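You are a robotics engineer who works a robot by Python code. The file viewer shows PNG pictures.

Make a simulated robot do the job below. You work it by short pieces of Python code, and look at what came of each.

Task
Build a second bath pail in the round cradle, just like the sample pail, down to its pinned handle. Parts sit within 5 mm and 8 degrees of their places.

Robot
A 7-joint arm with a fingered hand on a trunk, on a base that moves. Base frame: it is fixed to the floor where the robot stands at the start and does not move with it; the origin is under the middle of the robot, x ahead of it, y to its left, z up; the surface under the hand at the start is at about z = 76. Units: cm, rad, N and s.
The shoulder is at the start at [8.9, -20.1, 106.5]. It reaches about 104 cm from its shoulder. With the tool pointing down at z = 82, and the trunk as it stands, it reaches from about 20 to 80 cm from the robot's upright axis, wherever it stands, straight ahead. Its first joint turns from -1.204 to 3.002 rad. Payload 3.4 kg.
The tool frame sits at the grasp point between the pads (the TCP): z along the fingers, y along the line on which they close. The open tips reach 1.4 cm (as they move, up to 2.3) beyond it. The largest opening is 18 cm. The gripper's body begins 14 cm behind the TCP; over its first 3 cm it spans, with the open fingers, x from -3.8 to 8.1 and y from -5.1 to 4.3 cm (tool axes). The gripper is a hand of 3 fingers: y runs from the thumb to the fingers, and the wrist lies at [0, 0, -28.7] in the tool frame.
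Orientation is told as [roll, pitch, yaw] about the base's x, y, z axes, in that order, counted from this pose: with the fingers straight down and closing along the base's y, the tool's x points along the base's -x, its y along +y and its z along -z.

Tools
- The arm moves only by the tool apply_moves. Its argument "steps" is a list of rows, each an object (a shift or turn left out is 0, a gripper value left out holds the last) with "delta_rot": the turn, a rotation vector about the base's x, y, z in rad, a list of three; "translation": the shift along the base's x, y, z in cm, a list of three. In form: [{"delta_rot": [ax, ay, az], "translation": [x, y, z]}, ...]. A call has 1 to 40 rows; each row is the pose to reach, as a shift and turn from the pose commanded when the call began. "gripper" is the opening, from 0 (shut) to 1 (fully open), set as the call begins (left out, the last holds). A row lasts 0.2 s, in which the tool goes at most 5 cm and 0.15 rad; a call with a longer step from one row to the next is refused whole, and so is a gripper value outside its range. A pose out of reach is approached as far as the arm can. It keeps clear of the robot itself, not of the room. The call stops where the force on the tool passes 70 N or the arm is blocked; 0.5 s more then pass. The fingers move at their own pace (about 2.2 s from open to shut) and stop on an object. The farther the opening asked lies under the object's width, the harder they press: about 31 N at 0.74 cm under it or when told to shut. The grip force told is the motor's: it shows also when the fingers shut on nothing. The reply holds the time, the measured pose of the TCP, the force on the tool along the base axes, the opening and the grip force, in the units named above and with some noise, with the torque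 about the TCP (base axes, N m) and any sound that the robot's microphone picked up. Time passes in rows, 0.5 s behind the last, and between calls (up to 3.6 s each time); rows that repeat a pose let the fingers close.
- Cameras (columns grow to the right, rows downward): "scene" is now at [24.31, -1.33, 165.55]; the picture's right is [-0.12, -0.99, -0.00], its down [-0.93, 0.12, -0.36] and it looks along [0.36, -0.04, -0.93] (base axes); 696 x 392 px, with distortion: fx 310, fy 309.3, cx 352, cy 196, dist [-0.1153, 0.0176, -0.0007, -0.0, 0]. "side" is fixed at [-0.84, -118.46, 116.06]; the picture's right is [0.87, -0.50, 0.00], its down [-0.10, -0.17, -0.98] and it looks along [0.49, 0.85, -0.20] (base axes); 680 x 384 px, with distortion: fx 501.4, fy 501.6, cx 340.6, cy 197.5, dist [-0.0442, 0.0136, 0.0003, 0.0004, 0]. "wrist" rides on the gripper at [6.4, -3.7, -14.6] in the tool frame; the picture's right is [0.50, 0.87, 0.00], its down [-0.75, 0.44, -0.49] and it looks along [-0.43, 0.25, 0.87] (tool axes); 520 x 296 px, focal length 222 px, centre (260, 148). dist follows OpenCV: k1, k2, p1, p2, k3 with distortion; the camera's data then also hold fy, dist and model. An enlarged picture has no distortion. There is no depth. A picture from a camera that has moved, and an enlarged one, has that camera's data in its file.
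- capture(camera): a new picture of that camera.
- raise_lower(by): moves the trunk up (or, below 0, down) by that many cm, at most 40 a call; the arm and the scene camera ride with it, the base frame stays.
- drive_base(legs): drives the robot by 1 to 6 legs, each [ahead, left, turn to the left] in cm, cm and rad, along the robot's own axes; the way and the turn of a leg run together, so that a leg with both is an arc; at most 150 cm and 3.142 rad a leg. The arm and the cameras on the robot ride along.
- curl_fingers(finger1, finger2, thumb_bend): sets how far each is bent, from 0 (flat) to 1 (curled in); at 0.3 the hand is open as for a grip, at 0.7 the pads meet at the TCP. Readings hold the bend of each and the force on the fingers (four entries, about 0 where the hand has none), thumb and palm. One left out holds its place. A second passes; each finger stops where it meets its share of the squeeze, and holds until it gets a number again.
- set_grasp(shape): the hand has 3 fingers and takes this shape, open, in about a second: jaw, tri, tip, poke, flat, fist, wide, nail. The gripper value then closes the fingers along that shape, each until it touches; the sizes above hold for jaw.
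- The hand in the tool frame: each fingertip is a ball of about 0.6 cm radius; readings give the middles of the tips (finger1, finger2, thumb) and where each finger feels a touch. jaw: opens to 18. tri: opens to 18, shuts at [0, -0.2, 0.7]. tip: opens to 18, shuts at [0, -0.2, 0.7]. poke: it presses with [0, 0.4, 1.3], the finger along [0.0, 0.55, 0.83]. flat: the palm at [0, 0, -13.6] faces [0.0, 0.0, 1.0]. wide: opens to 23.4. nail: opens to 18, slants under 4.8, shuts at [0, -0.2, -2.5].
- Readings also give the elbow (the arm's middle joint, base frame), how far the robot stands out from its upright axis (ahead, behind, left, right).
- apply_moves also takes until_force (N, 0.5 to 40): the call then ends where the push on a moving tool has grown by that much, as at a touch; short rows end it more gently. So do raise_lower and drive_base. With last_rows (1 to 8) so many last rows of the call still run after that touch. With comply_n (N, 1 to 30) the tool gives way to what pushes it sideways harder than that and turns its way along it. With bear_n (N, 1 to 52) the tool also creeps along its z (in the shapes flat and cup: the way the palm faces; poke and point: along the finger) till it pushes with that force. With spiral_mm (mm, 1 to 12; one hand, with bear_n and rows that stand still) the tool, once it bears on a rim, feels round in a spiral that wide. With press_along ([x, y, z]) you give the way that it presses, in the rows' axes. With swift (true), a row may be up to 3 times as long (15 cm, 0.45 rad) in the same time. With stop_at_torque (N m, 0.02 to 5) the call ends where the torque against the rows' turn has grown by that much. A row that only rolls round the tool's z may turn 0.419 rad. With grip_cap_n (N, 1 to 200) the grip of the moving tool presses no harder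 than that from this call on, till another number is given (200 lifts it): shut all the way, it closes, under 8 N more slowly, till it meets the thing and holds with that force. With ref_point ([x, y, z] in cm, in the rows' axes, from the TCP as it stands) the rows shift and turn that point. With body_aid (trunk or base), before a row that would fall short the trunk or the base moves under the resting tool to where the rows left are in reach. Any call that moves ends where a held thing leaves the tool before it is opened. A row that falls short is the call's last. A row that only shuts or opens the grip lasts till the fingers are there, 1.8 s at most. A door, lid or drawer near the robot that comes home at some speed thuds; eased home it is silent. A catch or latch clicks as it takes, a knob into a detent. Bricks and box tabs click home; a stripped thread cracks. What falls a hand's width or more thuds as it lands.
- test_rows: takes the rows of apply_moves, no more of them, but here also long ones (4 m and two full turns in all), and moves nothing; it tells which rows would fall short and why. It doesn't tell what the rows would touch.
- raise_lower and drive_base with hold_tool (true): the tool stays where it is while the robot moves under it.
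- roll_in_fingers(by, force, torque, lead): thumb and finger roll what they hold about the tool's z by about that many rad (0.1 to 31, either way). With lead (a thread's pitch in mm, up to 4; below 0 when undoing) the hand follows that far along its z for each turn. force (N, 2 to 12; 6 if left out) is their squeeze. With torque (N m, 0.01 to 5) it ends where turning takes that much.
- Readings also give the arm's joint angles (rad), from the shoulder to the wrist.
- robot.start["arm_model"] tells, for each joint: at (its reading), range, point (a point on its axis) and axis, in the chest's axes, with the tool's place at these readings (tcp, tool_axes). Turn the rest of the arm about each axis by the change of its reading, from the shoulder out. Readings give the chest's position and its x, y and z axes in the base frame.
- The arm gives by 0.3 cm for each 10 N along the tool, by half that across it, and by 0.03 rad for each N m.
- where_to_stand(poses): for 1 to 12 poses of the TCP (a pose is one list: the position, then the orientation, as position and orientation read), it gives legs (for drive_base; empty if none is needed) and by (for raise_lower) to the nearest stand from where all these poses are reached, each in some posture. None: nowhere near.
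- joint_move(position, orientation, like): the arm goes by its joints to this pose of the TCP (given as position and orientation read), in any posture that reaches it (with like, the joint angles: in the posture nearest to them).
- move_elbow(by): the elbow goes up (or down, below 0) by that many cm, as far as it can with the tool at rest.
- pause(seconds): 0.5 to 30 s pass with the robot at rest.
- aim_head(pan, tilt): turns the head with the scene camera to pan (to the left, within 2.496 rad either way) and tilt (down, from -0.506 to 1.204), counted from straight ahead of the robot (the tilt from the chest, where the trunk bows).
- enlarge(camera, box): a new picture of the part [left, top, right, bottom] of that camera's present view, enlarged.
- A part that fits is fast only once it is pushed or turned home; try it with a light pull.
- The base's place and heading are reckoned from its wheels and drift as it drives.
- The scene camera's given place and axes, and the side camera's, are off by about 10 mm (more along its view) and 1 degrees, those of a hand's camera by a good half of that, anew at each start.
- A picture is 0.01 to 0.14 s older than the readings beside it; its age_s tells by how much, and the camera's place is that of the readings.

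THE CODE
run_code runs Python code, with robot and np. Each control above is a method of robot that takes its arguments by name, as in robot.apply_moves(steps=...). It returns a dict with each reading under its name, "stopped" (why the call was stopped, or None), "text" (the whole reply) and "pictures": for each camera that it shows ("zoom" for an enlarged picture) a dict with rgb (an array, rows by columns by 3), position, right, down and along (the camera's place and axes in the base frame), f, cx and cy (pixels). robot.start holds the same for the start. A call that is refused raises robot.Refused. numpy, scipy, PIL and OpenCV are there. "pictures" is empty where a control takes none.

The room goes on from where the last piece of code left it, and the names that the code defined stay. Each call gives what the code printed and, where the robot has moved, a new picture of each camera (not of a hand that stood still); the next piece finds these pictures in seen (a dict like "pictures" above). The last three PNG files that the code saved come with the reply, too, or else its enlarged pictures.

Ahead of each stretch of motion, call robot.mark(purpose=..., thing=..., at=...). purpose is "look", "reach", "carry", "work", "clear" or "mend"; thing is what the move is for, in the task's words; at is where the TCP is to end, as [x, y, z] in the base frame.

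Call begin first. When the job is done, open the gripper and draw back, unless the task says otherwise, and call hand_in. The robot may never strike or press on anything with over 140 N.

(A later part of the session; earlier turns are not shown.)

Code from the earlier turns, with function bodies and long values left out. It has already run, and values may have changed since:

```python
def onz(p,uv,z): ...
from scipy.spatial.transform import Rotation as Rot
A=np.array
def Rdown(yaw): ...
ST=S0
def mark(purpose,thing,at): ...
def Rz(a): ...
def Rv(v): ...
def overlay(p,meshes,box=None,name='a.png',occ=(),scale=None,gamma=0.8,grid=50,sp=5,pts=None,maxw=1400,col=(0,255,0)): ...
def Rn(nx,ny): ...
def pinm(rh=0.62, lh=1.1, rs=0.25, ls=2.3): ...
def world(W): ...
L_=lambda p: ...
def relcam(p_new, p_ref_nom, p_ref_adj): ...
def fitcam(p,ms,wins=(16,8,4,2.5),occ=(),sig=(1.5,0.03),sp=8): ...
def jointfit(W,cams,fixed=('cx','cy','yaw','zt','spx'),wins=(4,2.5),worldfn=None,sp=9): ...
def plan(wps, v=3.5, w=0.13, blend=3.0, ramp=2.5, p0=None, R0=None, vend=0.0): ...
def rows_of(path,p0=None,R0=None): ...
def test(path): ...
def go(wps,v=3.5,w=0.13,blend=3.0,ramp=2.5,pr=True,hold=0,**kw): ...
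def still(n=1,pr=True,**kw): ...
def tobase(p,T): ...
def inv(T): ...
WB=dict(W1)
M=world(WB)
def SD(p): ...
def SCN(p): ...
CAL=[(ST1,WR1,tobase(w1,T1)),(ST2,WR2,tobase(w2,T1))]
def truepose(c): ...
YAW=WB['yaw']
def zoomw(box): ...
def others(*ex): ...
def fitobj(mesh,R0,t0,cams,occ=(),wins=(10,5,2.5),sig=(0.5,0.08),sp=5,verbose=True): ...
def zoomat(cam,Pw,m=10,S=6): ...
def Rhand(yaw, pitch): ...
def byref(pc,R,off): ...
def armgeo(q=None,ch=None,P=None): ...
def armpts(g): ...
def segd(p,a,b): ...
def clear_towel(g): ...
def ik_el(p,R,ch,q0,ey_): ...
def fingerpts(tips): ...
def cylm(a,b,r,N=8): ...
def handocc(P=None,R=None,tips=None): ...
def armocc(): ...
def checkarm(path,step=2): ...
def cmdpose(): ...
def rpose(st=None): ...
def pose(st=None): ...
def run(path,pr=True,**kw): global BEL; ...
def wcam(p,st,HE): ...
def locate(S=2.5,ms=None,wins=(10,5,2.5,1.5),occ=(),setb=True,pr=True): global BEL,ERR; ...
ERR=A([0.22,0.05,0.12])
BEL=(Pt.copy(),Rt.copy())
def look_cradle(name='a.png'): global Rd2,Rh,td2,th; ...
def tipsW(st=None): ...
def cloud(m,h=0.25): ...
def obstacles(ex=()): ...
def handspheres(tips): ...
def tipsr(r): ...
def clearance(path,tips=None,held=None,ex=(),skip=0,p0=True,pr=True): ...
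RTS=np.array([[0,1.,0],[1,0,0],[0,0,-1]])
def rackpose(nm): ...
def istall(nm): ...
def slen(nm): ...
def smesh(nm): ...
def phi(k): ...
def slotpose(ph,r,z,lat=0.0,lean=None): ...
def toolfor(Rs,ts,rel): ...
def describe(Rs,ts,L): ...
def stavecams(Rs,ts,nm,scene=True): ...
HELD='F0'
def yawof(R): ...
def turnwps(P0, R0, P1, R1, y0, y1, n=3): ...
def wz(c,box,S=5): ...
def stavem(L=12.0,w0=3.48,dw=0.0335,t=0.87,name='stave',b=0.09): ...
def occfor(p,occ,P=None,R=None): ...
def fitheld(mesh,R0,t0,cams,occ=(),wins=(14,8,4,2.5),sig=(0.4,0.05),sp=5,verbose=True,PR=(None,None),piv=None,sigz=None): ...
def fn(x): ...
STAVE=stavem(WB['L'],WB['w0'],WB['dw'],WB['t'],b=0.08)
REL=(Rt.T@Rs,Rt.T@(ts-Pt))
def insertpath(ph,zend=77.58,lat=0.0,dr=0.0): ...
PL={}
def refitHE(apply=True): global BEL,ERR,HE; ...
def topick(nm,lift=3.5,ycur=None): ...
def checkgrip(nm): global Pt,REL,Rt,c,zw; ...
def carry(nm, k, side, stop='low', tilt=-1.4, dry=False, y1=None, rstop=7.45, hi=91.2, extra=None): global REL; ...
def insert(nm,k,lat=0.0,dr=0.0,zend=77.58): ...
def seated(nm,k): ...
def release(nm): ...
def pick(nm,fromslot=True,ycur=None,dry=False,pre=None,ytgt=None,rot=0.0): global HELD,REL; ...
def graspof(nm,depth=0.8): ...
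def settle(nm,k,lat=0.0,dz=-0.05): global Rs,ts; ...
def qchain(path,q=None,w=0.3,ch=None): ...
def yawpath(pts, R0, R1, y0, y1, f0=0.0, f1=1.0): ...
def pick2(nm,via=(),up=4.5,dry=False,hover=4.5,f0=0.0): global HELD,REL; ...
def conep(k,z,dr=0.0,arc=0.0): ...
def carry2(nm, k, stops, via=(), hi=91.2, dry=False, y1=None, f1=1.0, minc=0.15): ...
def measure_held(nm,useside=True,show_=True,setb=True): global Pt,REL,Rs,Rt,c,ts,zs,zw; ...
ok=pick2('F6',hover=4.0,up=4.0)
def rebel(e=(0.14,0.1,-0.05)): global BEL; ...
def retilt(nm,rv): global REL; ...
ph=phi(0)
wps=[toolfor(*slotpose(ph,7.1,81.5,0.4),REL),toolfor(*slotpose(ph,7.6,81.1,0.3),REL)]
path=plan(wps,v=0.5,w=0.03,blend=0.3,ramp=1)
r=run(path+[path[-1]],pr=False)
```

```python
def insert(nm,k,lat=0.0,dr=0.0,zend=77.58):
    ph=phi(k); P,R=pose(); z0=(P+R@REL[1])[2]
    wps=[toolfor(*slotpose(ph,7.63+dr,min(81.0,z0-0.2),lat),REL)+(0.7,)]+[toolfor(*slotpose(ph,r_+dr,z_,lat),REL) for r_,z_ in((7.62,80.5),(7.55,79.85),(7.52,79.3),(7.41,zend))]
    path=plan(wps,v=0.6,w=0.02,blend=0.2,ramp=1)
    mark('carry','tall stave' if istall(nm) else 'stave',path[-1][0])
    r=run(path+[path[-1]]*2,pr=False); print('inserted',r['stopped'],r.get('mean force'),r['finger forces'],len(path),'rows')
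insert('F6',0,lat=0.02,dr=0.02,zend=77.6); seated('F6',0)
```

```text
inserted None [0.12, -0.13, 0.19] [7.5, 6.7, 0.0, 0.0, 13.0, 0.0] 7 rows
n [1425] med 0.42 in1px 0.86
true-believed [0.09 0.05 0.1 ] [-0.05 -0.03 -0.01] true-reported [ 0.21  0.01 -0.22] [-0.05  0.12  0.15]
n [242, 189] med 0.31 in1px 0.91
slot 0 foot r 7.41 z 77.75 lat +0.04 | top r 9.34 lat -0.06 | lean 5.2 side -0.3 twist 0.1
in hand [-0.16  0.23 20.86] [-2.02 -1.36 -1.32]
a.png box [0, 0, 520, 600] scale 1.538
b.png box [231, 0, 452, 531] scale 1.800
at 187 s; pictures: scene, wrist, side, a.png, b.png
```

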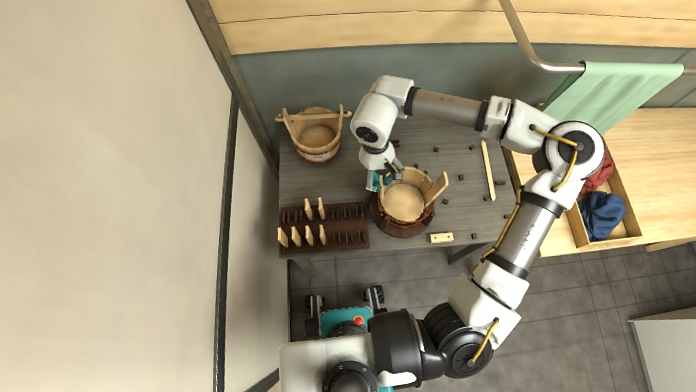

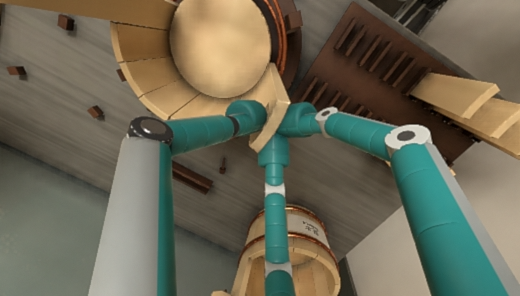

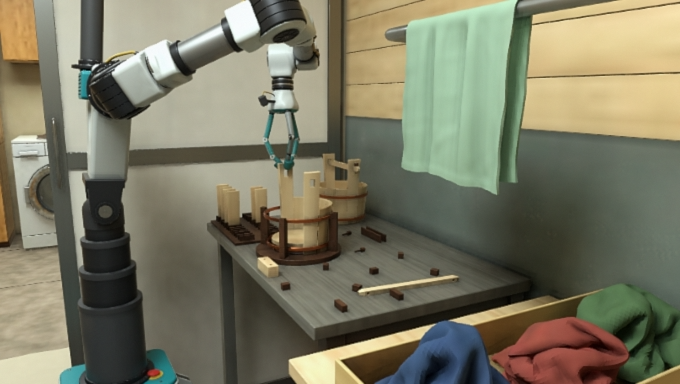

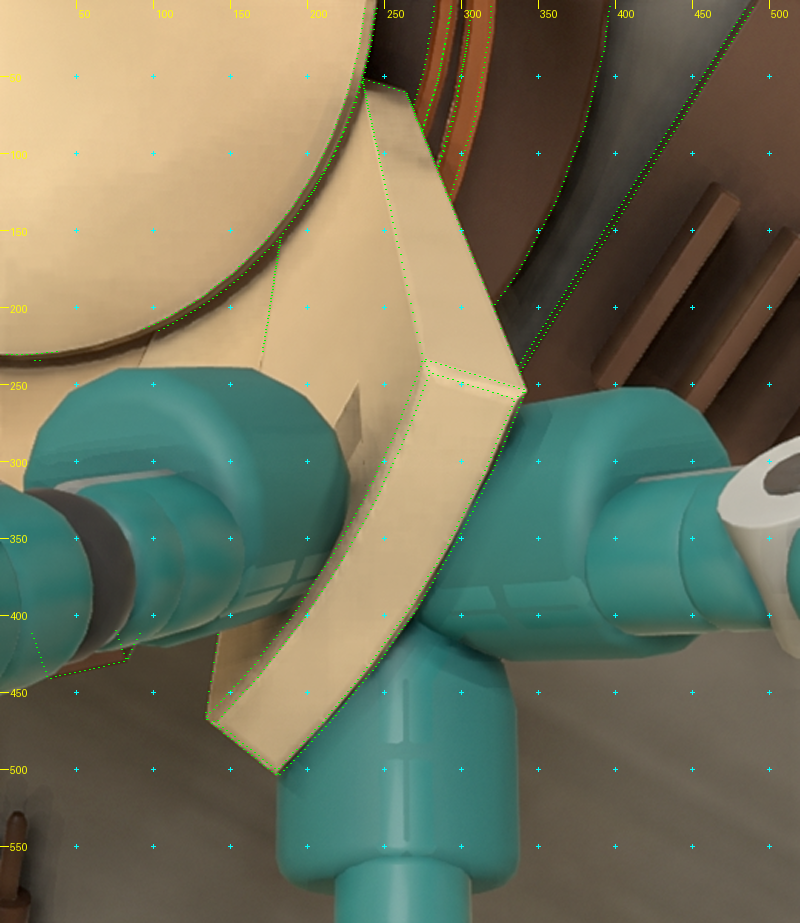

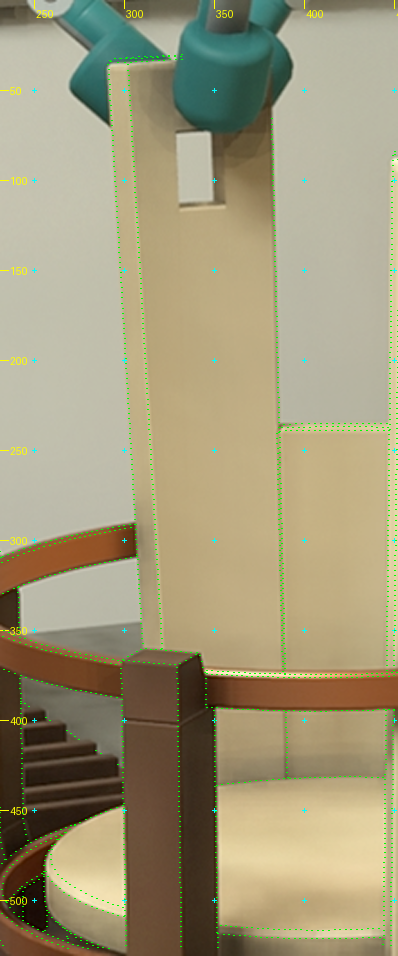

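```python
release('F6')
for k in (0,7):
    nm,Rs_,ts_=PL[k]; ts_=ts_+[0,0,77.65-ts_[2]]; PL[k]=(nm,Rs_,ts_); M['S%d'%k]=smesh(nm).moved(Rs_,ts_)
ok=pick2('F3',up=4.0,via=[[53.6,14.5,101.5]])
print(ok)
if ok:
    print(BEL[0],rpose()[0]); rebel((0.16,0.05,-0.1))
    carry2('F3',1,[(91.2,-0.8,1.2),(88.0,-0.55,1.1),(84.5,-0.4,0.9),(81.4,-0.25,0.6)],via=[(48.5,11.5)],f1=0.9,dry=True)
```

```text
released 2.9 [0.0, 0.0, 0.0, 0.1, 0.1, 0.0] [-0.13, 0.3, 0.38]
clearance hand (np.float64(0.41), 'F3', 28) held (9, '', 0) of 29 rows
clearance hand (np.float64(2.08), 'S0', 4) held (9, '', 0) of 25 rows
towel/rail clearance [17.71 13.11] end q [ 1.82  0.4  -1.8   1.76 -1.45  1.38 -0.2 ] elbow [ 48.46 -10.14 123.61]
at grasp None [0.0, 0.1, -0.2] [0.0, 0.0, 0.0, 0.1, 0.0, 0.0] [0.02 0.04 0.04] [1.78, 0.398, -1.766, 1.766, -1.477, 1.412, -0.176]
grip 1.3 [6.3, 7.1, 0.0, 0.0, 9.6, 0.1] [[0.64, 0.51, 0.52], [-0.37, 0.64, 0.51], [-0.04, -1.12, 0.61]] [0.04, 0.04, 0.21]
n [802] med 0.38 in1px 0.84
true-believed [-0.21 -0.    0.13] [-0.18  0.15  0.17] true-reported [-0.06 -0.03 -0.06] [-0.07  0.14  0.16]
expected in hand [ 0.17 -0.07 11.79]
True
[53.19 24.65 88.83] [53.25 24.68 88.89]
clearance hand (np.float64(1.0), 'S0', 26) held (np.float64(0.3), 'hoopL', 26) of 27 rows
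clearance hand (np.float64(2.41), 'S0', 22) held (np.float64(0.92), 'S0', 21) of 23 rows
towel/rail clearance [17.34 14.13] end q [ 2.1   0.83 -2.03  2.1  -1.45  1.41  2.29] elbow [ 38.   -24.26 130.17]
at 196 s; pictures: scene, wrist, side, 954_zoom.png, 955_zoom.png, 956_zoom.png
```

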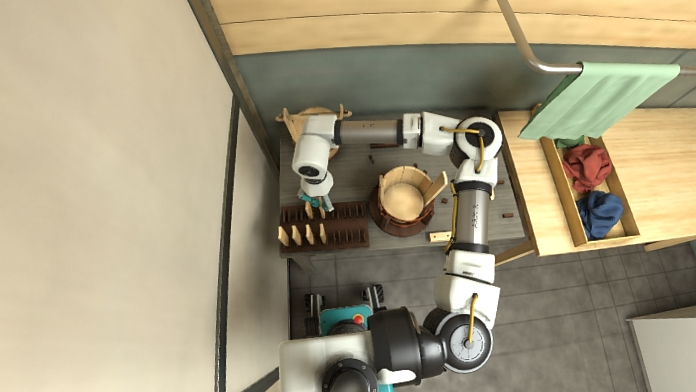

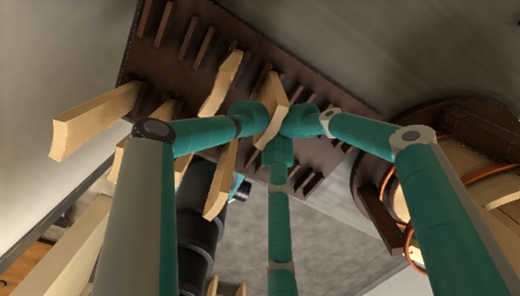

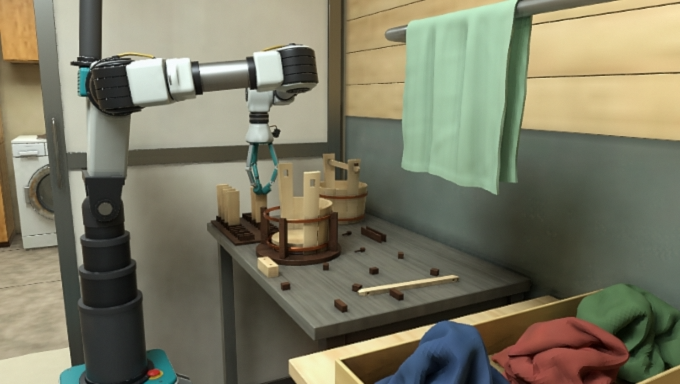

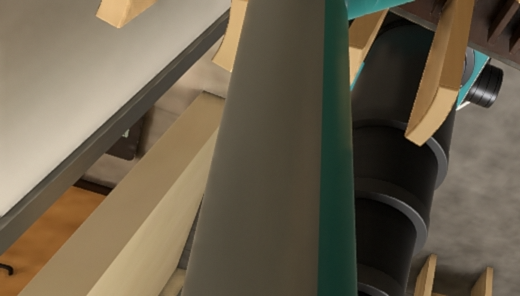

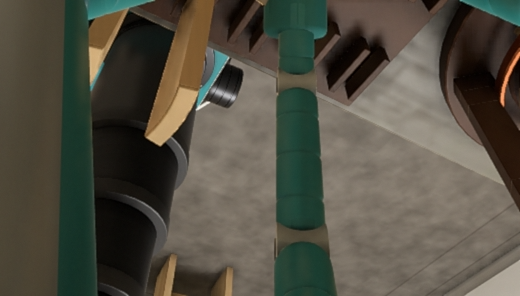

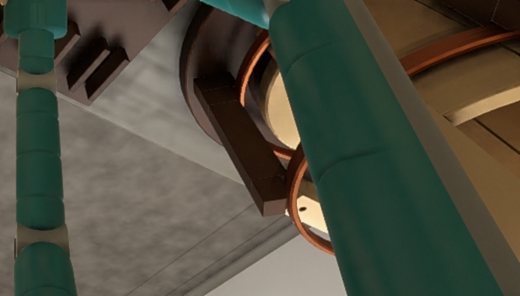

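```python
if carry2('F3',1,[(91.2,-0.8,1.2),(88.0,-0.6,1.1),(84.5,-0.45,0.9),(81.4,-0.28,0.6)],via=[(48.3,11.5)],f1=0.88): measure_held('F3')
clearance([toolfor(*conep(1,77.55),REL)],p0=True); clearance([toolfor(*conep(1,77.55),REL)],tips=tipsr(1.95));
```

```text
clearance hand (np.float64(0.97), 'S0', 26) held (np.float64(0.33), 'hoopL', 26) of 27 rows
clearance hand (np.float64(2.48), 'S0', 22) held (np.float64(1.03), 'S0', 21) of 23 rows
towel/rail clearance [17.37 14.15] end q [ 2.11  0.83 -2.03  2.1  -1.45  1.41  2.29] elbow [ 37.97 -24.26 130.23]
belief reset from the readings
at stop stopped in row 7: the held thing left the tool; the commanded pose is now the measured one [0.2, 0.6, -0.7] [0.1, 0.0, 0.1, 0.0, 0.1, 0.0] 0.71 [1.909, 0.412, -1.667, 1.737, -1.326, 1.546, 0.037]
clearance hand (np.float64(0.07), 'S0', 0) held (9, '', 0) of 1 rows
clearance hand (np.float64(-0.05), 'S0', 0) held (9, '', 0) of 1 rows
at 197 s; pictures: scene, wrist, side
```

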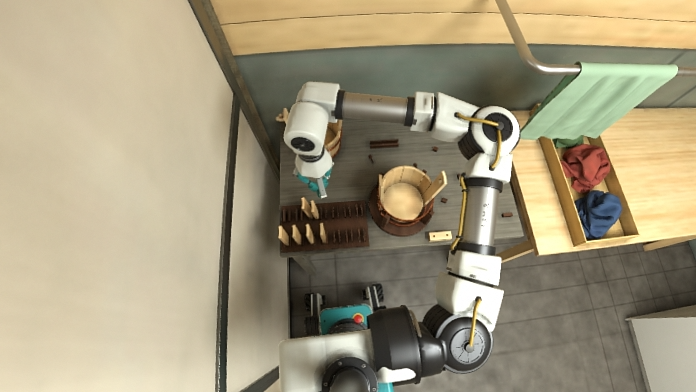

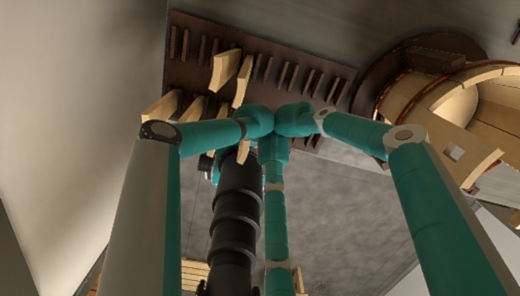

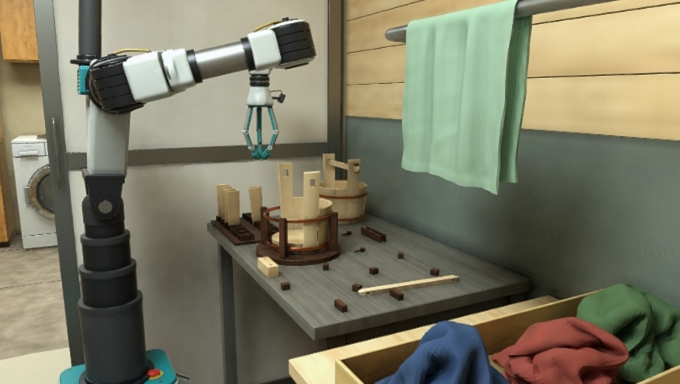

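```python
print(ST['text'])
M['F3']=STAVE.moved(*rackpose('F3'),'F3')
c,Pt,Rt=locate(S=2.5,ms=others('F3','F4'),occ=[M['F4']])
zw=wz(c,[190,30,290,120],S=6); overlay(zw,[M['F3'],M['F4']],name='a.png',maxw=900)
zs=zoomat('side',np.r_[M['F3'].V,M['F4'].V],15); overlay(zs,[M['F3'],M['F4']],name='b.png',maxw=900)
zc=zoomat('scene',np.r_[M['F3'].V,M['F4'].V],15); overlay(zc,[M['F3'],M['F4']],name='c.png',maxw=900)
```

```text
clock: 197.3
position: [53.47, 24.54, 99.63]
orientation: [0.002, -0.004, 2.846]
wrist_force: [0.2, 0.6, -0.7]
moment: [-0.04, 0.05, 0.0]
grip_width: 0.71
finger_force: 9.9
shape: wide
bend: [0.71, 0.71, 0.68]
finger forces: [0.1, 0.0, 0.1, 0.0, 0.1, 0.0]
fingertips: [[0.51, 0.18, 0.53], [-0.36, 0.22, 0.48], [-0.08, -0.73, 0.66]]
joint angles: [1.909, 0.412, -1.667, 1.737, -1.326, 1.546, 0.037]
elbow: [47.08, -10.36, 128.73]
joints allow a turn about the tool's z of: [3.491, -2.967]
trunk travel left (down, up): [-29.7, 24.5]
robot x, y, heading: [7.67, 22.02, 0.002]
stands out: [56.8, 27.4, 25.1, 39.6]
chest position: [10.6, 21.75, 119.57]
chest axes: [[0.9972, 0.0029, -0.0752], [-0.0027, 1.0, 0.0028], [0.0752, -0.0026, 0.9972]]
head pan, tilt: [-0.124, 1.196]
stopped in row 7: the held thing left the tool; the commanded pose is now the measured one
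n [1076] med 0.51 in1px 0.74
true-believed [-0.17 -0.12  0.17] [0.11 0.04 0.34] true-reported [-0.08 -0.12  0.06] [0.11 0.04 0.34]
a.png box [0, 0, 600, 540] scale 1.500
b.png box [0, 0, 682, 428] scale 1.320
c.png box [0, 0, 712, 399] scale 1.264
at 199 s; pictures: a.png, b.png, c.png
```

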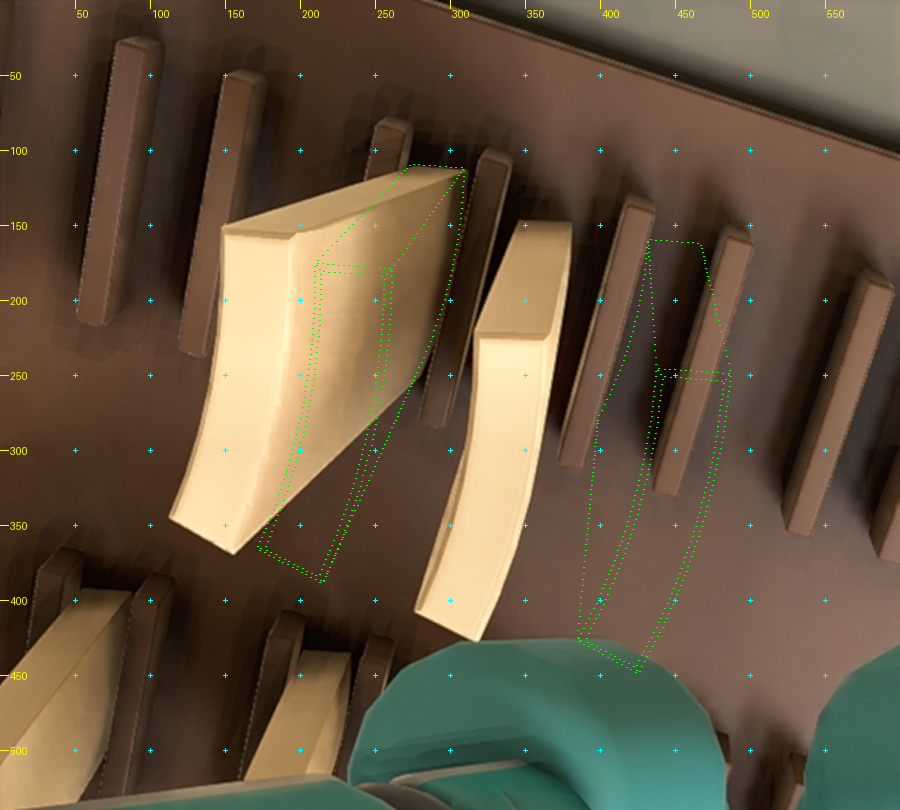

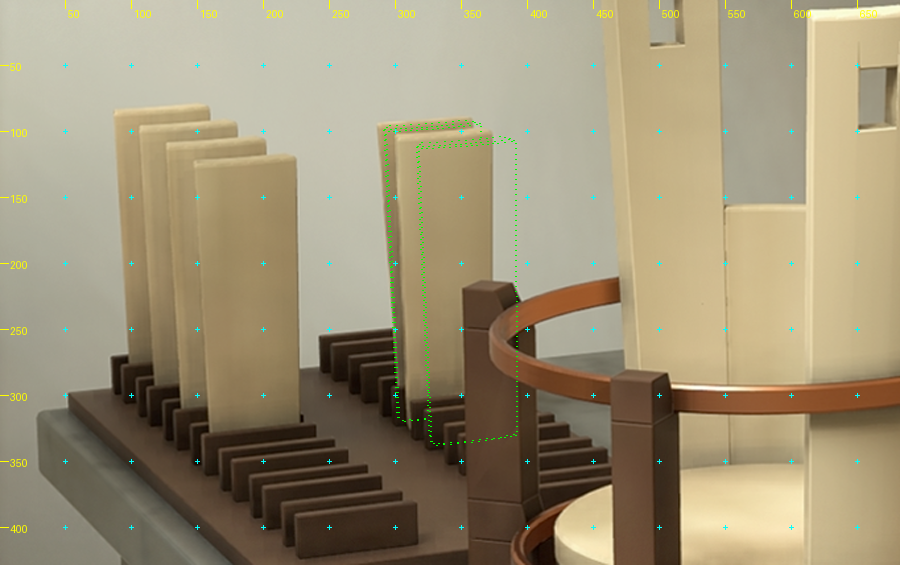

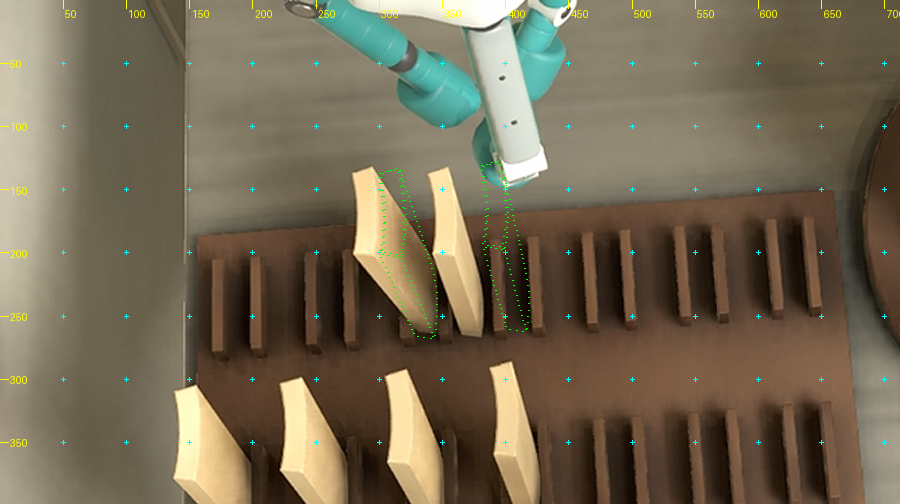

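```python
R3,t3=rackpose('F3'); R4,t4=rackpose('F4')
print(t3,t4)
# first guess from corners
for nm,uvw,uvs in (('F3top',(340,223),None),('F4top',(172,155),None),('F3top2',(298,417),None),('F4top2',(134,357),None)):
    print(nm,onz(zw,uvw,88.88))
print('model',[ (t3+R3@A([x,y,11.93])) for x,y in((-0.2,1.9),(-0.2,-1.9))])
print(onz(zw,(362,148),76.95),onz(zw,(292,111),76.95))
```

```text
[53.41 25.03 76.95] [53.59 29.21 76.95]
F3top [55.17 27.4  88.88]
F4top [55.56 30.48 88.88]
F3top2 [51.5  27.43 88.88]
F4top2 [51.88 30.64 88.88]
model [array([55.32, 25.15, 88.88]), array([51.52, 25.31, 88.88])]
[54.82 27.41 76.95] [55.24 29.33 76.95]
at 199 s; pictures: none, as the robot has not moved
```

```python
R3g=Rz(np.radians(1.8))@R3; t3g=A([53.33,27.2,76.95])
R4g=Rv([-np.radians(6),0,0])@R4; t4g=t4+[0,-0.05,0.03]
m3=STAVE.moved(R3g,t3g); m4=STAVE.moved(R4g,t4g)
R3f,t3f=fitheld(STAVE,R3g,t3g,[zw,zs],occ=others('F3','F4')+[m4],wins=(12,6,3,2),sig=(0.3,0.05),sigz=0.05,PR=(Pt,Rt))
m3=STAVE.moved(R3f,t3f,'F3')
R4f,t4f=fitheld(STAVE,R4g,t4g,[zw,zs],occ=others('F3','F4')+[m3],wins=(12,6,3,2),sig=(0.3,0.05),sigz=0.05,PR=(Pt,Rt))
m4=STAVE.moved(R4f,t4f,'F4')
for R_,t_ in((R3f,t3f),(R4f,t4f)): print(t_,t_+R_[:,2]*11.93,np.degrees(Rot.from_matrix(R_@R3.T).as_rotvec()))
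overlay(zw,[m3,m4],name='a.png',maxw=900); overlay(zs,[m3,m4],name='b.png',maxw=900)
```

```text
n [244, 137] med 0.51 in1px 0.83
n [258, 117] med 0.42 in1px 0.83
[53.22 27.2  76.98] [53.25 27.2  88.91] [-0.01  0.17  1.33]
[53.58 29.13 77.  ] [53.7  30.38 88.86] [-5.99  0.57  0.06]
a.png box [0, 0, 600, 540] scale 1.500
b.png box [0, 0, 682, 428] scale 1.320
at 199 s; pictures: a.png, b.png
```

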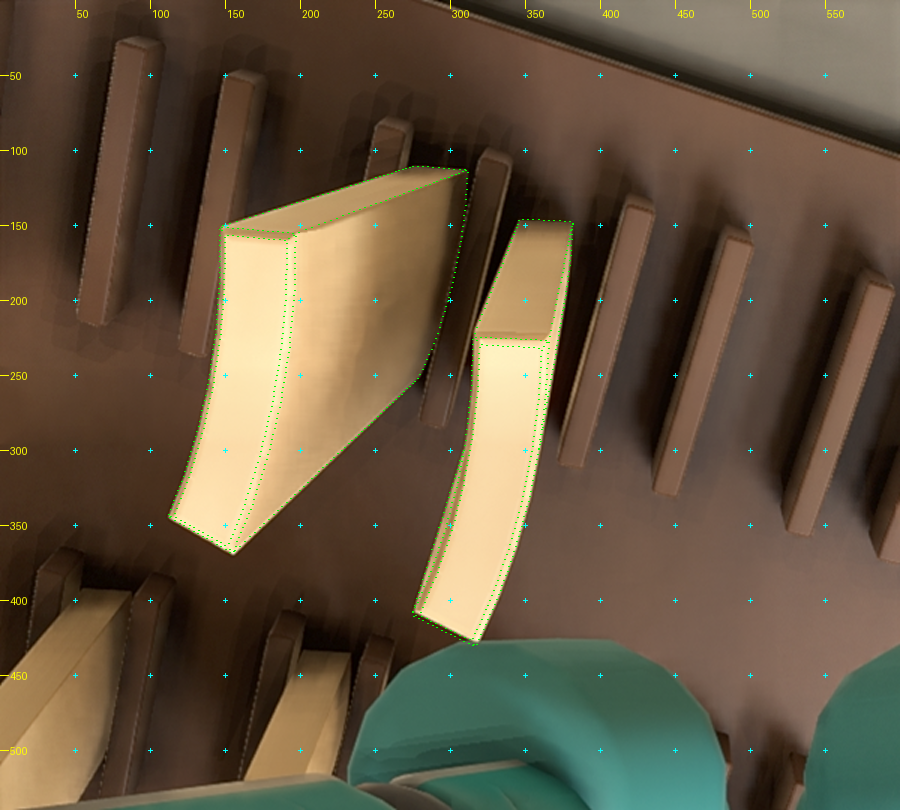

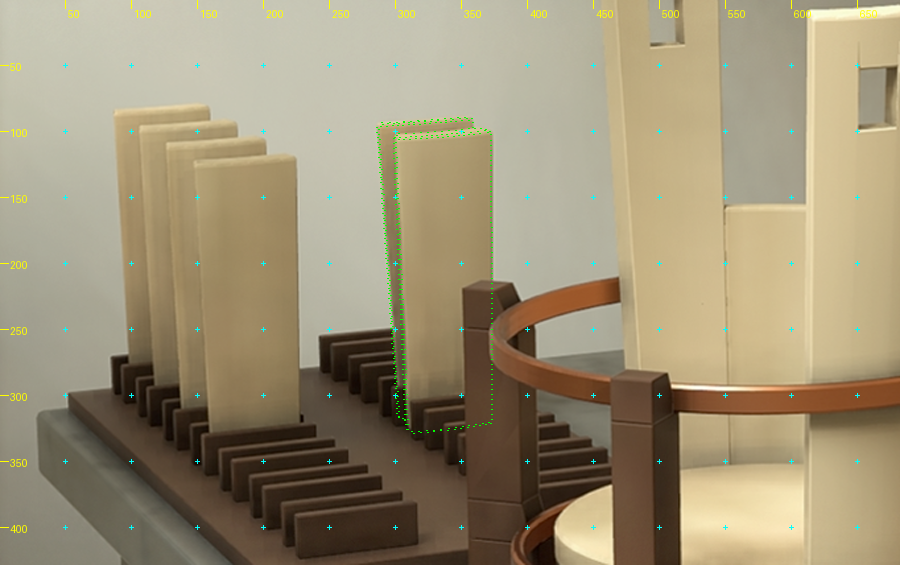

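```python
RP={'F3':(R3f,t3f),'F4':(R4f,t4f)}; M['F3']=m3; M['F4']=m4
_rackpose0=rackpose
def rackpose(nm): return RP[nm] if nm in RP else _rackpose0(nm)
DEPTH=1.0; GOFF=0.42
def graspof(nm):
    R,t=rackpose(nm); return t+R@np.array([GOFF,0,slen(nm)-DEPTH+0.62]),R@RTS
src='''
def pick2(nm,via=(),up=4.5,dry=False,hover=4.5,f0=0.0,op=2.7,purpose='reach'):
    global REL,HELD
    GP,GR=graspof(nm); P,R=pose(); y0=(yawof(R)+0.7)%(2*np.pi)-0.7; y1=YAW+np.pi; a=-GR[:,2]
    wps=[(P-R[:,2]*2.5,R,2.0),(P-R[:,2]*up,R)] if up else []
    wps+=yawpath([wps[-1][0] if up else P]+list(via)+[GP+a*hover],R,GR,y0,y1,f0)+[(GP+a*2.0,GR,2.5),(GP,GR,1.2)]
    path=plan(wps,v=3.5,w=0.14,blend=2.0); tp=tipsr(op/2+0.6)
    t=robot.test_rows(steps=rows_of(path)); ok='every row is in reach' in t['text']
    wh,_=clearance(path,tips=tp,skip=2); clearance(path,tips=tp,skip=3,ex=(nm,)); checkarm(path,4)
    if not ok: print(t['text'])
    if dry or not ok or wh[0]<0.05: return False
    mark(purpose,'tall stave' if istall(nm) else 'stave',GP)
    r=run(path,pr=False,gripper=op/23.4); print('at grasp',r['stopped'],r['wrist_force'],r['finger forces'],rpose()[0]+ERR-GP,r['joint angles'],r['fingertips'])
    if r['stopped'] or max(r['finger forces'])>1: return False
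    r=still(1,pr=False,gripper=0.75/23.4,grip_cap_n=10); print('grip',r['grip_width'],r['finger forces'],r['fingertips'],r.get('touch'),r.get('mean force'))
    HELD=nm
    c,Pt,Rt=locate(S=2,ms=others(nm),occ=[M[nm]])
    Rs,ts=rackpose(nm); L=slen(nm); top=Rt.T@(ts+Rs[:,2]*(L-1.0)-Pt)
    top=np.array([top[0],-0.45,top[2]-0.08]); Rr=Rv(np.radians([-2.0,-0.25,0]))@RTS.T
    REL=(Rr,top-Rr[:,2]*(L-1.0)); print('expected in hand',REL[1])
    return 0.9<r['grip_width']<1.6
'''
open('tools12.py','w').write(src); exec(src)
pick2('F4',up=0,op=2.3,dry=True); pick2('F4',up=0,op=2.5,dry=True); pick2('F3',up=0,op=2.2,dry=True)
```

```text
clearance hand (np.float64(0.23), 'F4', 7) held (9, '', 0) of 8 rows
clearance hand (np.float64(0.23), 'F3', 7) held (9, '', 0) of 8 rows
towel/rail clearance [27.62 19.51] end q [ 1.77  0.19 -1.79  1.58 -1.46  1.48 -0.16] elbow [ 50.34  -1.99 123.54]
clearance hand (np.float64(0.22), 'F3', 7) held (9, '', 0) of 8 rows
clearance hand (np.float64(0.22), 'F3', 7) held (9, '', 0) of 8 rows
towel/rail clearance [27.62 19.51] end q [ 1.77  0.19 -1.79  1.58 -1.46  1.48 -0.16] elbow [ 50.34  -1.99 123.54]
clearance hand (np.float64(-0.2), 'F4', 6) held (9, '', 0) of 7 rows
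clearance hand (np.float64(-0.2), 'F4', 6) held (9, '', 0) of 7 rows
towel/rail clearance [22.04 15.32] end q [ 1.75  0.35 -1.76  1.72 -1.49  1.41 -0.2 ] elbow [ 49.23  -8.22 122.84]
at 199 s; pictures: scene, wrist, side
```

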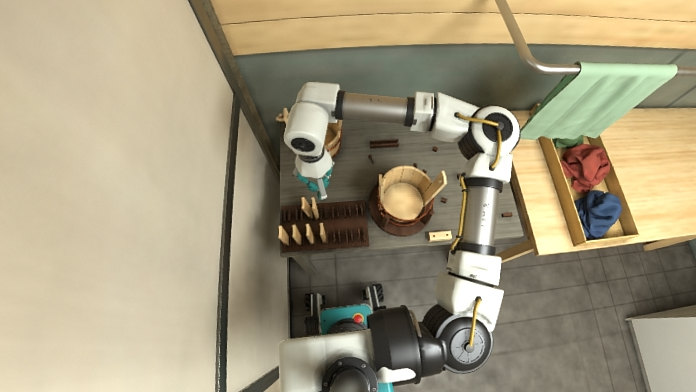

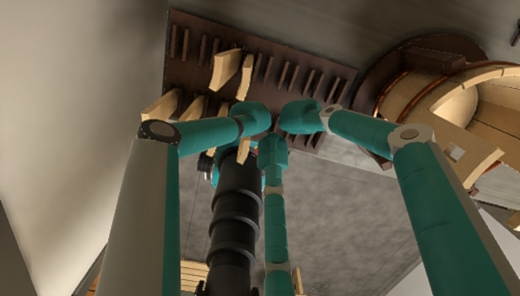

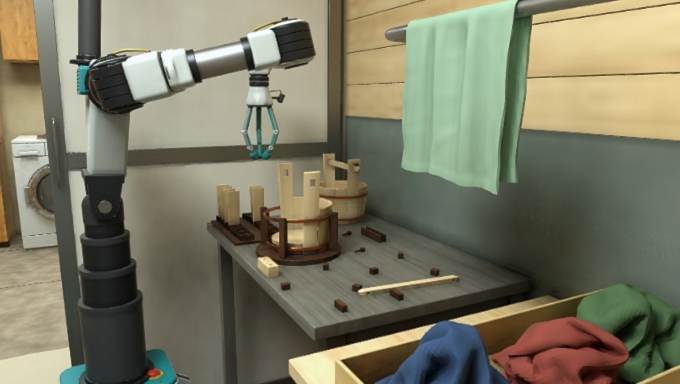

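```python
r=robot.capture(camera='wrist'); print({k:v for k,v in r.items() if k not in('pictures',)})
```

```text
{'stopped': None, 'text': 'taken', 'taken': ''}
at 199 s; pictures: none, as the robot has not moved
```

```python
ok=pick2('F4',up=0,op=2.5,purpose='mend'); print(ok)
zw=wz(CAL[-1][2]|{'rgb':None} if False else c,[222,62,326,172],S=5) if False else None
c,Pt,Rt=locate(S=2,ms=others('F4','F3'),occ=[M['F4'],M['F3']])
zw=wz(c,[222,52,336,172],S=5)
Rs,ts=fitheld(STAVE,Rt@REL[0],Pt+Rt@REL[1],[zw],occ=others('F4'),wins=(12,6,3,2),sig=(0.1,0.04),sigz=0.05,PR=(Pt,Rt),piv=[0,0,10.9])
print(Rt.T@(ts-Pt),np.degrees(Rot.from_matrix(Rt.T@Rs@RTS).as_rotvec()),ts)
overlay(zw,[STAVE.moved(Rs,ts),M['F3']],name='a.png',occ=occfor(zw,(),Pt,Rt),maxw=800)
```

```text
clearance hand (np.float64(0.22), 'F3', 7) held (9, '', 0) of 8 rows
clearance hand (np.float64(0.22), 'F3', 7) held (9, '', 0) of 8 rows
towel/rail clearance [27.62 19.51] end q [ 1.77  0.19 -1.79  1.58 -1.46  1.48 -0.16] elbow [ 50.34  -1.99 123.54]
at grasp None [-0.1, 0.8, 0.7] [0.1, 0.1, 0.0, 0.1, 0.0, 0.0] [-0.06  0.12  0.13] [1.765, 0.178, -1.775, 1.581, -1.468, 1.499, -0.143] [[1.6, 0.96, 0.71], [-1.57, 0.91, 0.68], [0.05, -1.81, 0.71]]
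grip 0.94 [7.3, 7.2, 0.0, 0.0, 11.2, 0.0] [[0.52, 0.54, 0.63], [-0.48, 0.6, 0.56], [-0.02, -1.05, 0.7]] [[0.37, 0.21, 0.57], [-0.42, 0.23, 0.57], [0.03, -0.79, 0.68]] [-0.04, 0.0, 0.18]
n [569] med 0.46 in1px 0.88
true-believed [-0.17 -0.    0.06] [-0.49 -0.35  0.22] true-reported [-0.05 -0.19 -0.14] [-0.2  -0.22  0.25]
expected in hand [ 0.12 -0.07 11.52]
True
n [574] med 0.50 in1px 0.89
true-believed [-0.01  0.02 -0.02] [-0.06 -0.03  0.05] true-reported [-0.06 -0.17 -0.16] [-0.26 -0.25  0.3 ]
n [224] med 0.22 in1px 0.84
[-0.1  -0.19 11.48] [-0.7  -0.97 -0.37] [53.38 28.82 77.13]
a.png box [0, 0, 570, 600] scale 1.404
at 202 s; pictures: scene, wrist, side, a.png
```

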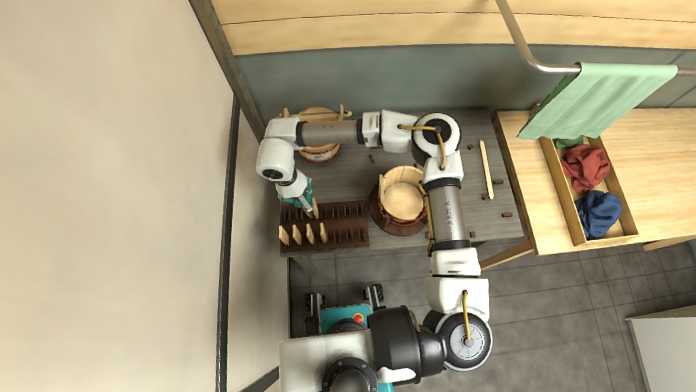

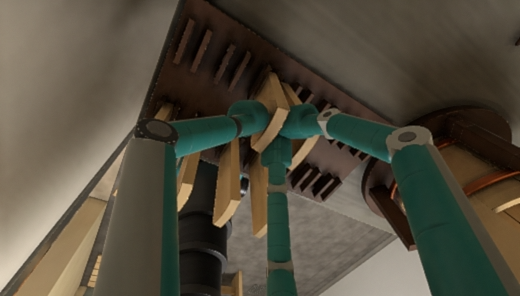

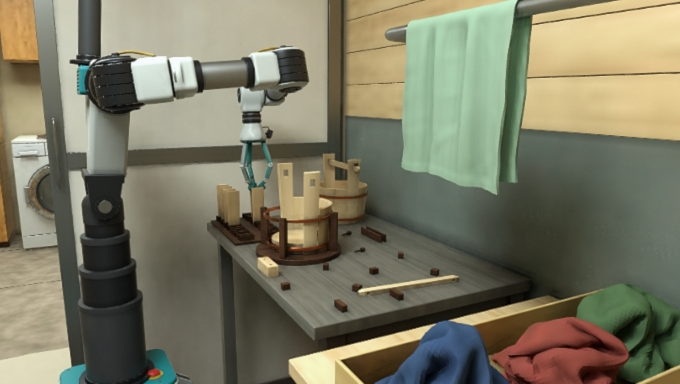

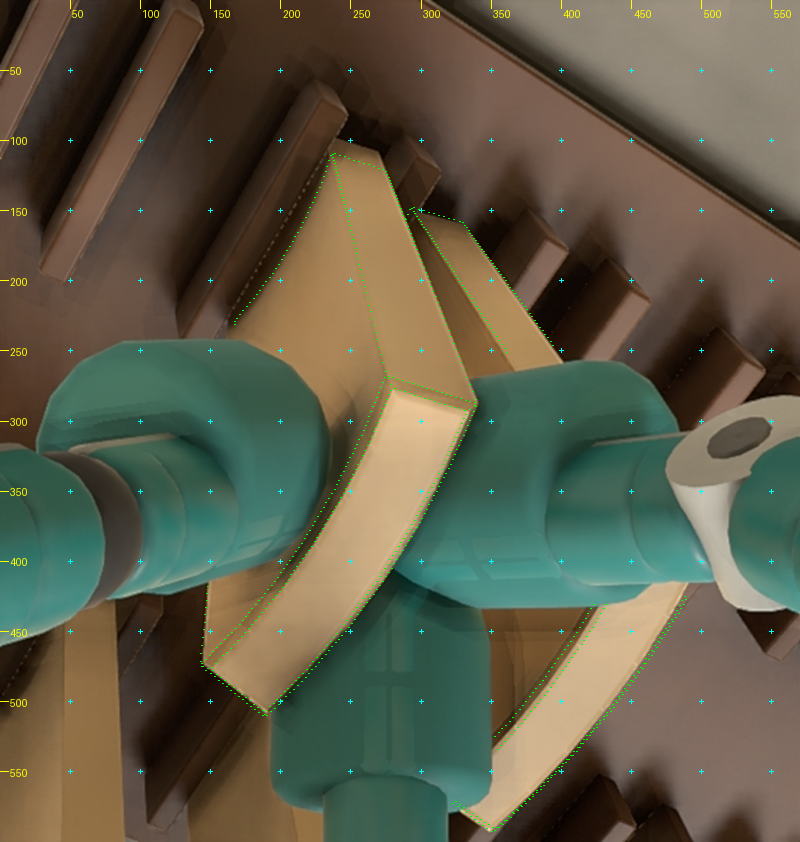

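```python
src='''
def carry2(nm,k,stops,via=(),hi=91.2,dry=False,y1=None,f1=1.0,minc=0.15,purpose='carry'):
    # stops: (z,dr,arc) of the foot along the way down; via: (x,y) of the TCP at transit height
    P,R=pose(); y0=YAW+np.pi; y1=phi(k)-np.pi/2 if y1 is None else y1; up=hi-WB['zr']
    tail=[toolfor(*conep(k,*s),REL) for s in stops]; tail[-1]=tail[-1]+(2.0,)
    f=0.12 if abs(y1-y0)>0.8 else 0.0; ya=y0+f*(y1-y0)
    P1=P-R[:,2]*3.5; P=A([P1[0],P1[1],P[2]])
    wps=[(P1,R,1.5),(P+[0,0,up-1.0],Rdown(ya))]
    zt_=P[2]+up+0.8
    tw=yawpath([P+[0,0,up+0.8]]+[[x,y,zt_] for x,y in via]+[tail[0][0]+[0,0,0.8]],Rdown(ya),tail[0][1],ya,y1,0,f1)
    wps+=[(P+[0,0,up+0.8],Rdown(ya))]+tw+tail
    path=plan(wps,v=3.5,w=0.14,blend=2.0)
    t=robot.test_rows(steps=rows_of(path)); ok='every row is in reach' in t['text']
    wh,wo=clearance(path,held=smesh(nm).moved(*REL),ex=(nm,),skip=3); clearance(path[:-4],held=smesh(nm).moved(*REL),ex=(nm,),skip=4); checkarm(path,2)
    if not ok: print(t['text'])
    if dry or not ok or wh[0]<0.15 or wo[0]<minc: return False
    M.pop(nm,None)
    mark(purpose,'tall stave' if istall(nm) else 'stave',path[-1][0])
    r=run(path+[path[-1]],pr=False); print('at stop',r['stopped'],r['wrist_force'],r['finger forces'],r['grip_width'],r['joint angles'])
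    return r['stopped'] is None
'''
open('tools13.py','w').write(src); exec(src)
print(BEL[0],rpose()[0]); rebel((0.16,0.05,-0.1)); retilt('F4',[-1.8,-0.25,-0.5])
if carry2('F4',1,[(91.2,-0.8,1.2),(88.0,-0.6,1.1),(84.5,-0.45,0.9),(81.4,-0.28,0.6)],via=[(48.3,11.5)],f1=0.88):
    measure_held('F4')
    clearance([toolfor(*conep(1,77.55),REL)]); clearance([toolfor(*conep(1,77.55),REL)],tips=tipsr(1.75));
```

```text
[53.5  29.94 88.56] [53.56 30.11 88.72]
clearance hand (np.float64(0.93), 'S0', 27) held (np.float64(0.33), 'hoopL', 27) of 28 rows
clearance hand (np.float64(2.31), 'S0', 23) held (np.float64(1.04), 'S0', 22) of 24 rows
towel/rail clearance [17.21 14.5 ] end q [ 2.05  0.84 -1.99  2.1  -1.48  1.42  2.29] elbow [ 38.   -24.55 129.38]
at stop None [-0.2, 0.5, -0.7] [7.1, 7.3, 0.0, 0.1, 12.8, 0.0] 1.15 [2.049, 0.824, -1.993, 2.11, -1.485, 1.428, 2.33]
n [1289] med 0.40 in1px 0.87
true-believed [ 0.15 -0.16 -0.08] [-0.43  0.08  0.01] true-reported [ 0.1  -0.04 -0.01] [0.06 0.17 0.28]
n [193, 128] med 0.43 in1px 0.79
slot 1 foot r 7.32 z 81.30 lat +0.46 | top r 8.22 lat +0.48 | lean 4.3 side 0.1 twist 4.5
in hand [ 0.03  0.04 11.52] [-2.83 -0.29 -0.71]
a.png box [0, 0, 520, 550] scale 1.538
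b.png box [245, 0, 449, 386] scale 1.800
clearance hand (np.float64(0.58), 'S0', 0) held (9, '', 0) of 1 rows
clearance hand (np.float64(0.49), 'S0', 0) held (9, '', 0) of 1 rows
at 208 s; pictures: scene, wrist, side, a.png, b.png
```

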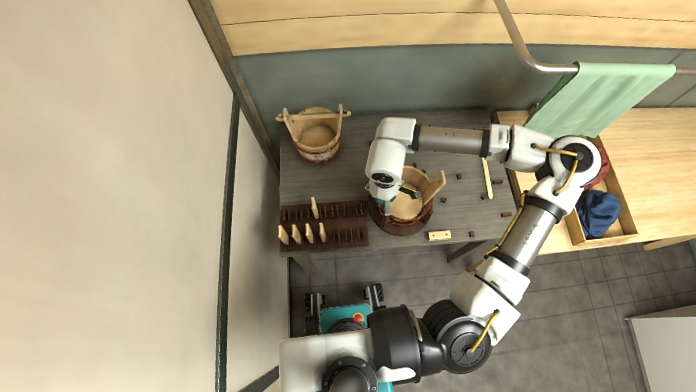

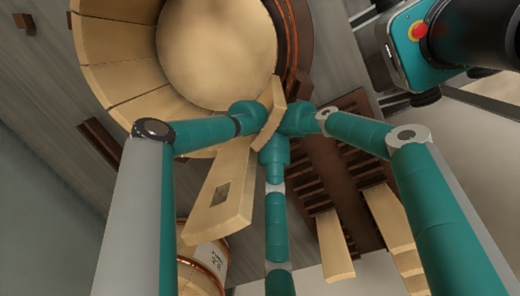

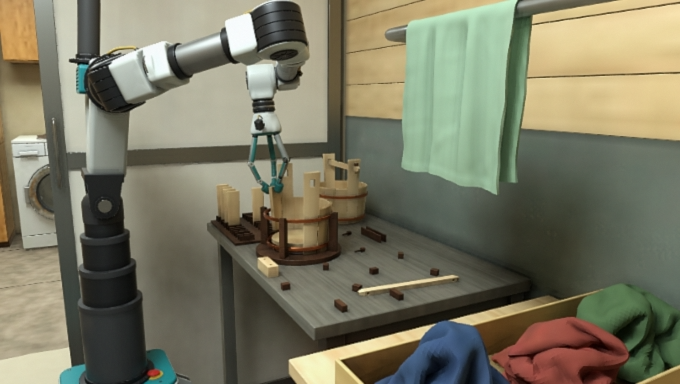

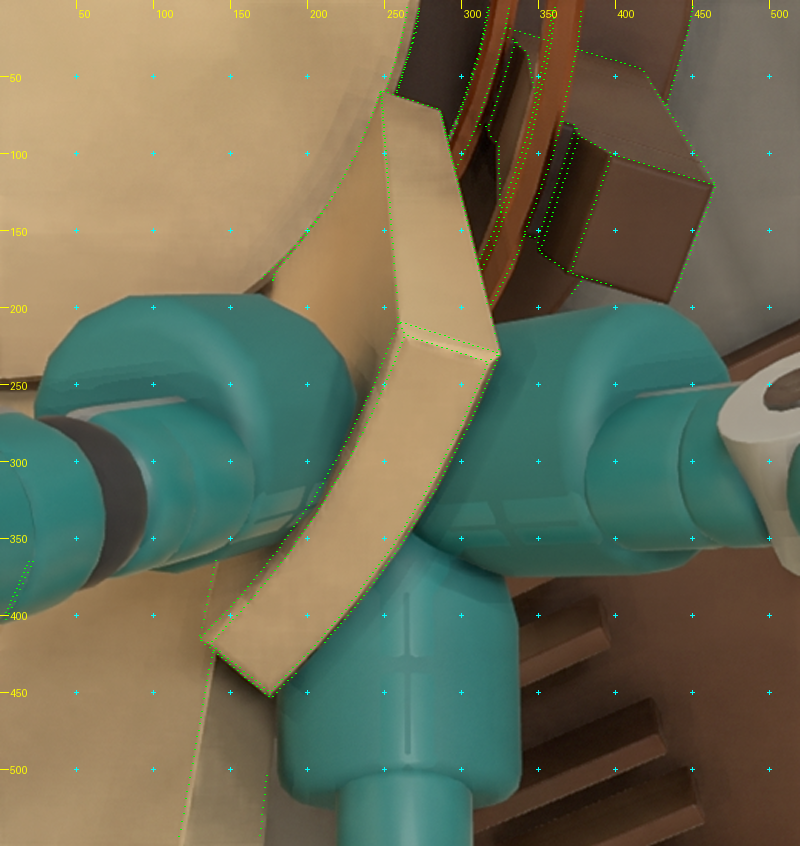

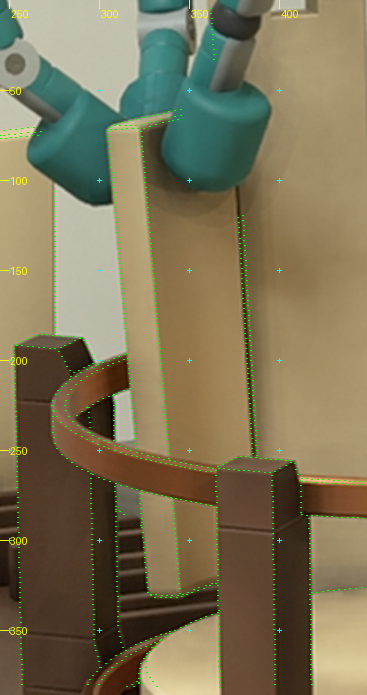

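```python
def seated(nm,k):
    f=np.linalg.norm(ST.get('mean force') or ST['wrist_force'])
    measure_held(nm,setb=f<1.0); t_=ts.copy(); t_[2]=min(t_[2],77.62); PL[k]=(nm,Rs,t_); M['S%d'%k]=smesh(nm).moved(Rs,t_)
def release(nm,op=2.4):
    P,R=pose(); mark('clear','tall stave' if istall(nm) else 'stave',P); r=still(1,pr=False,gripper=op/23.4); print('released',r['grip_width'],r['finger forces'],r.get('mean force'))
insert('F4',1,lat=0.0,dr=0.03,zend=77.55); seated('F4',1)
```

```text
inserted None [0.07, 0.36, 1.0] [7.3, 7.4, 0.0, 0.1, 13.1, 0.0] 11 rows
n [1254] med 0.56 in1px 0.79
true-believed [ 0.05 -0.05  0.09] [ 0.25 -0.35 -0.22] true-reported [ 0.17 -0.03  0.04] [0.12 0.19 0.08]
n [179, 81] med 0.31 in1px 0.87
slot 1 foot r 7.43 z 77.64 lat +0.03 | top r 8.41 lat -0.03 | lean 4.7 side -0.3 twist -0.2
in hand [ 0.16  0.07 11.51] [-3.02  0.38 -0.83]
a.png box [0, 0, 520, 550] scale 1.538
b.png box [238, 0, 445, 386] scale 1.800
at 211 s; pictures: scene, wrist, side, a.png, b.png
```

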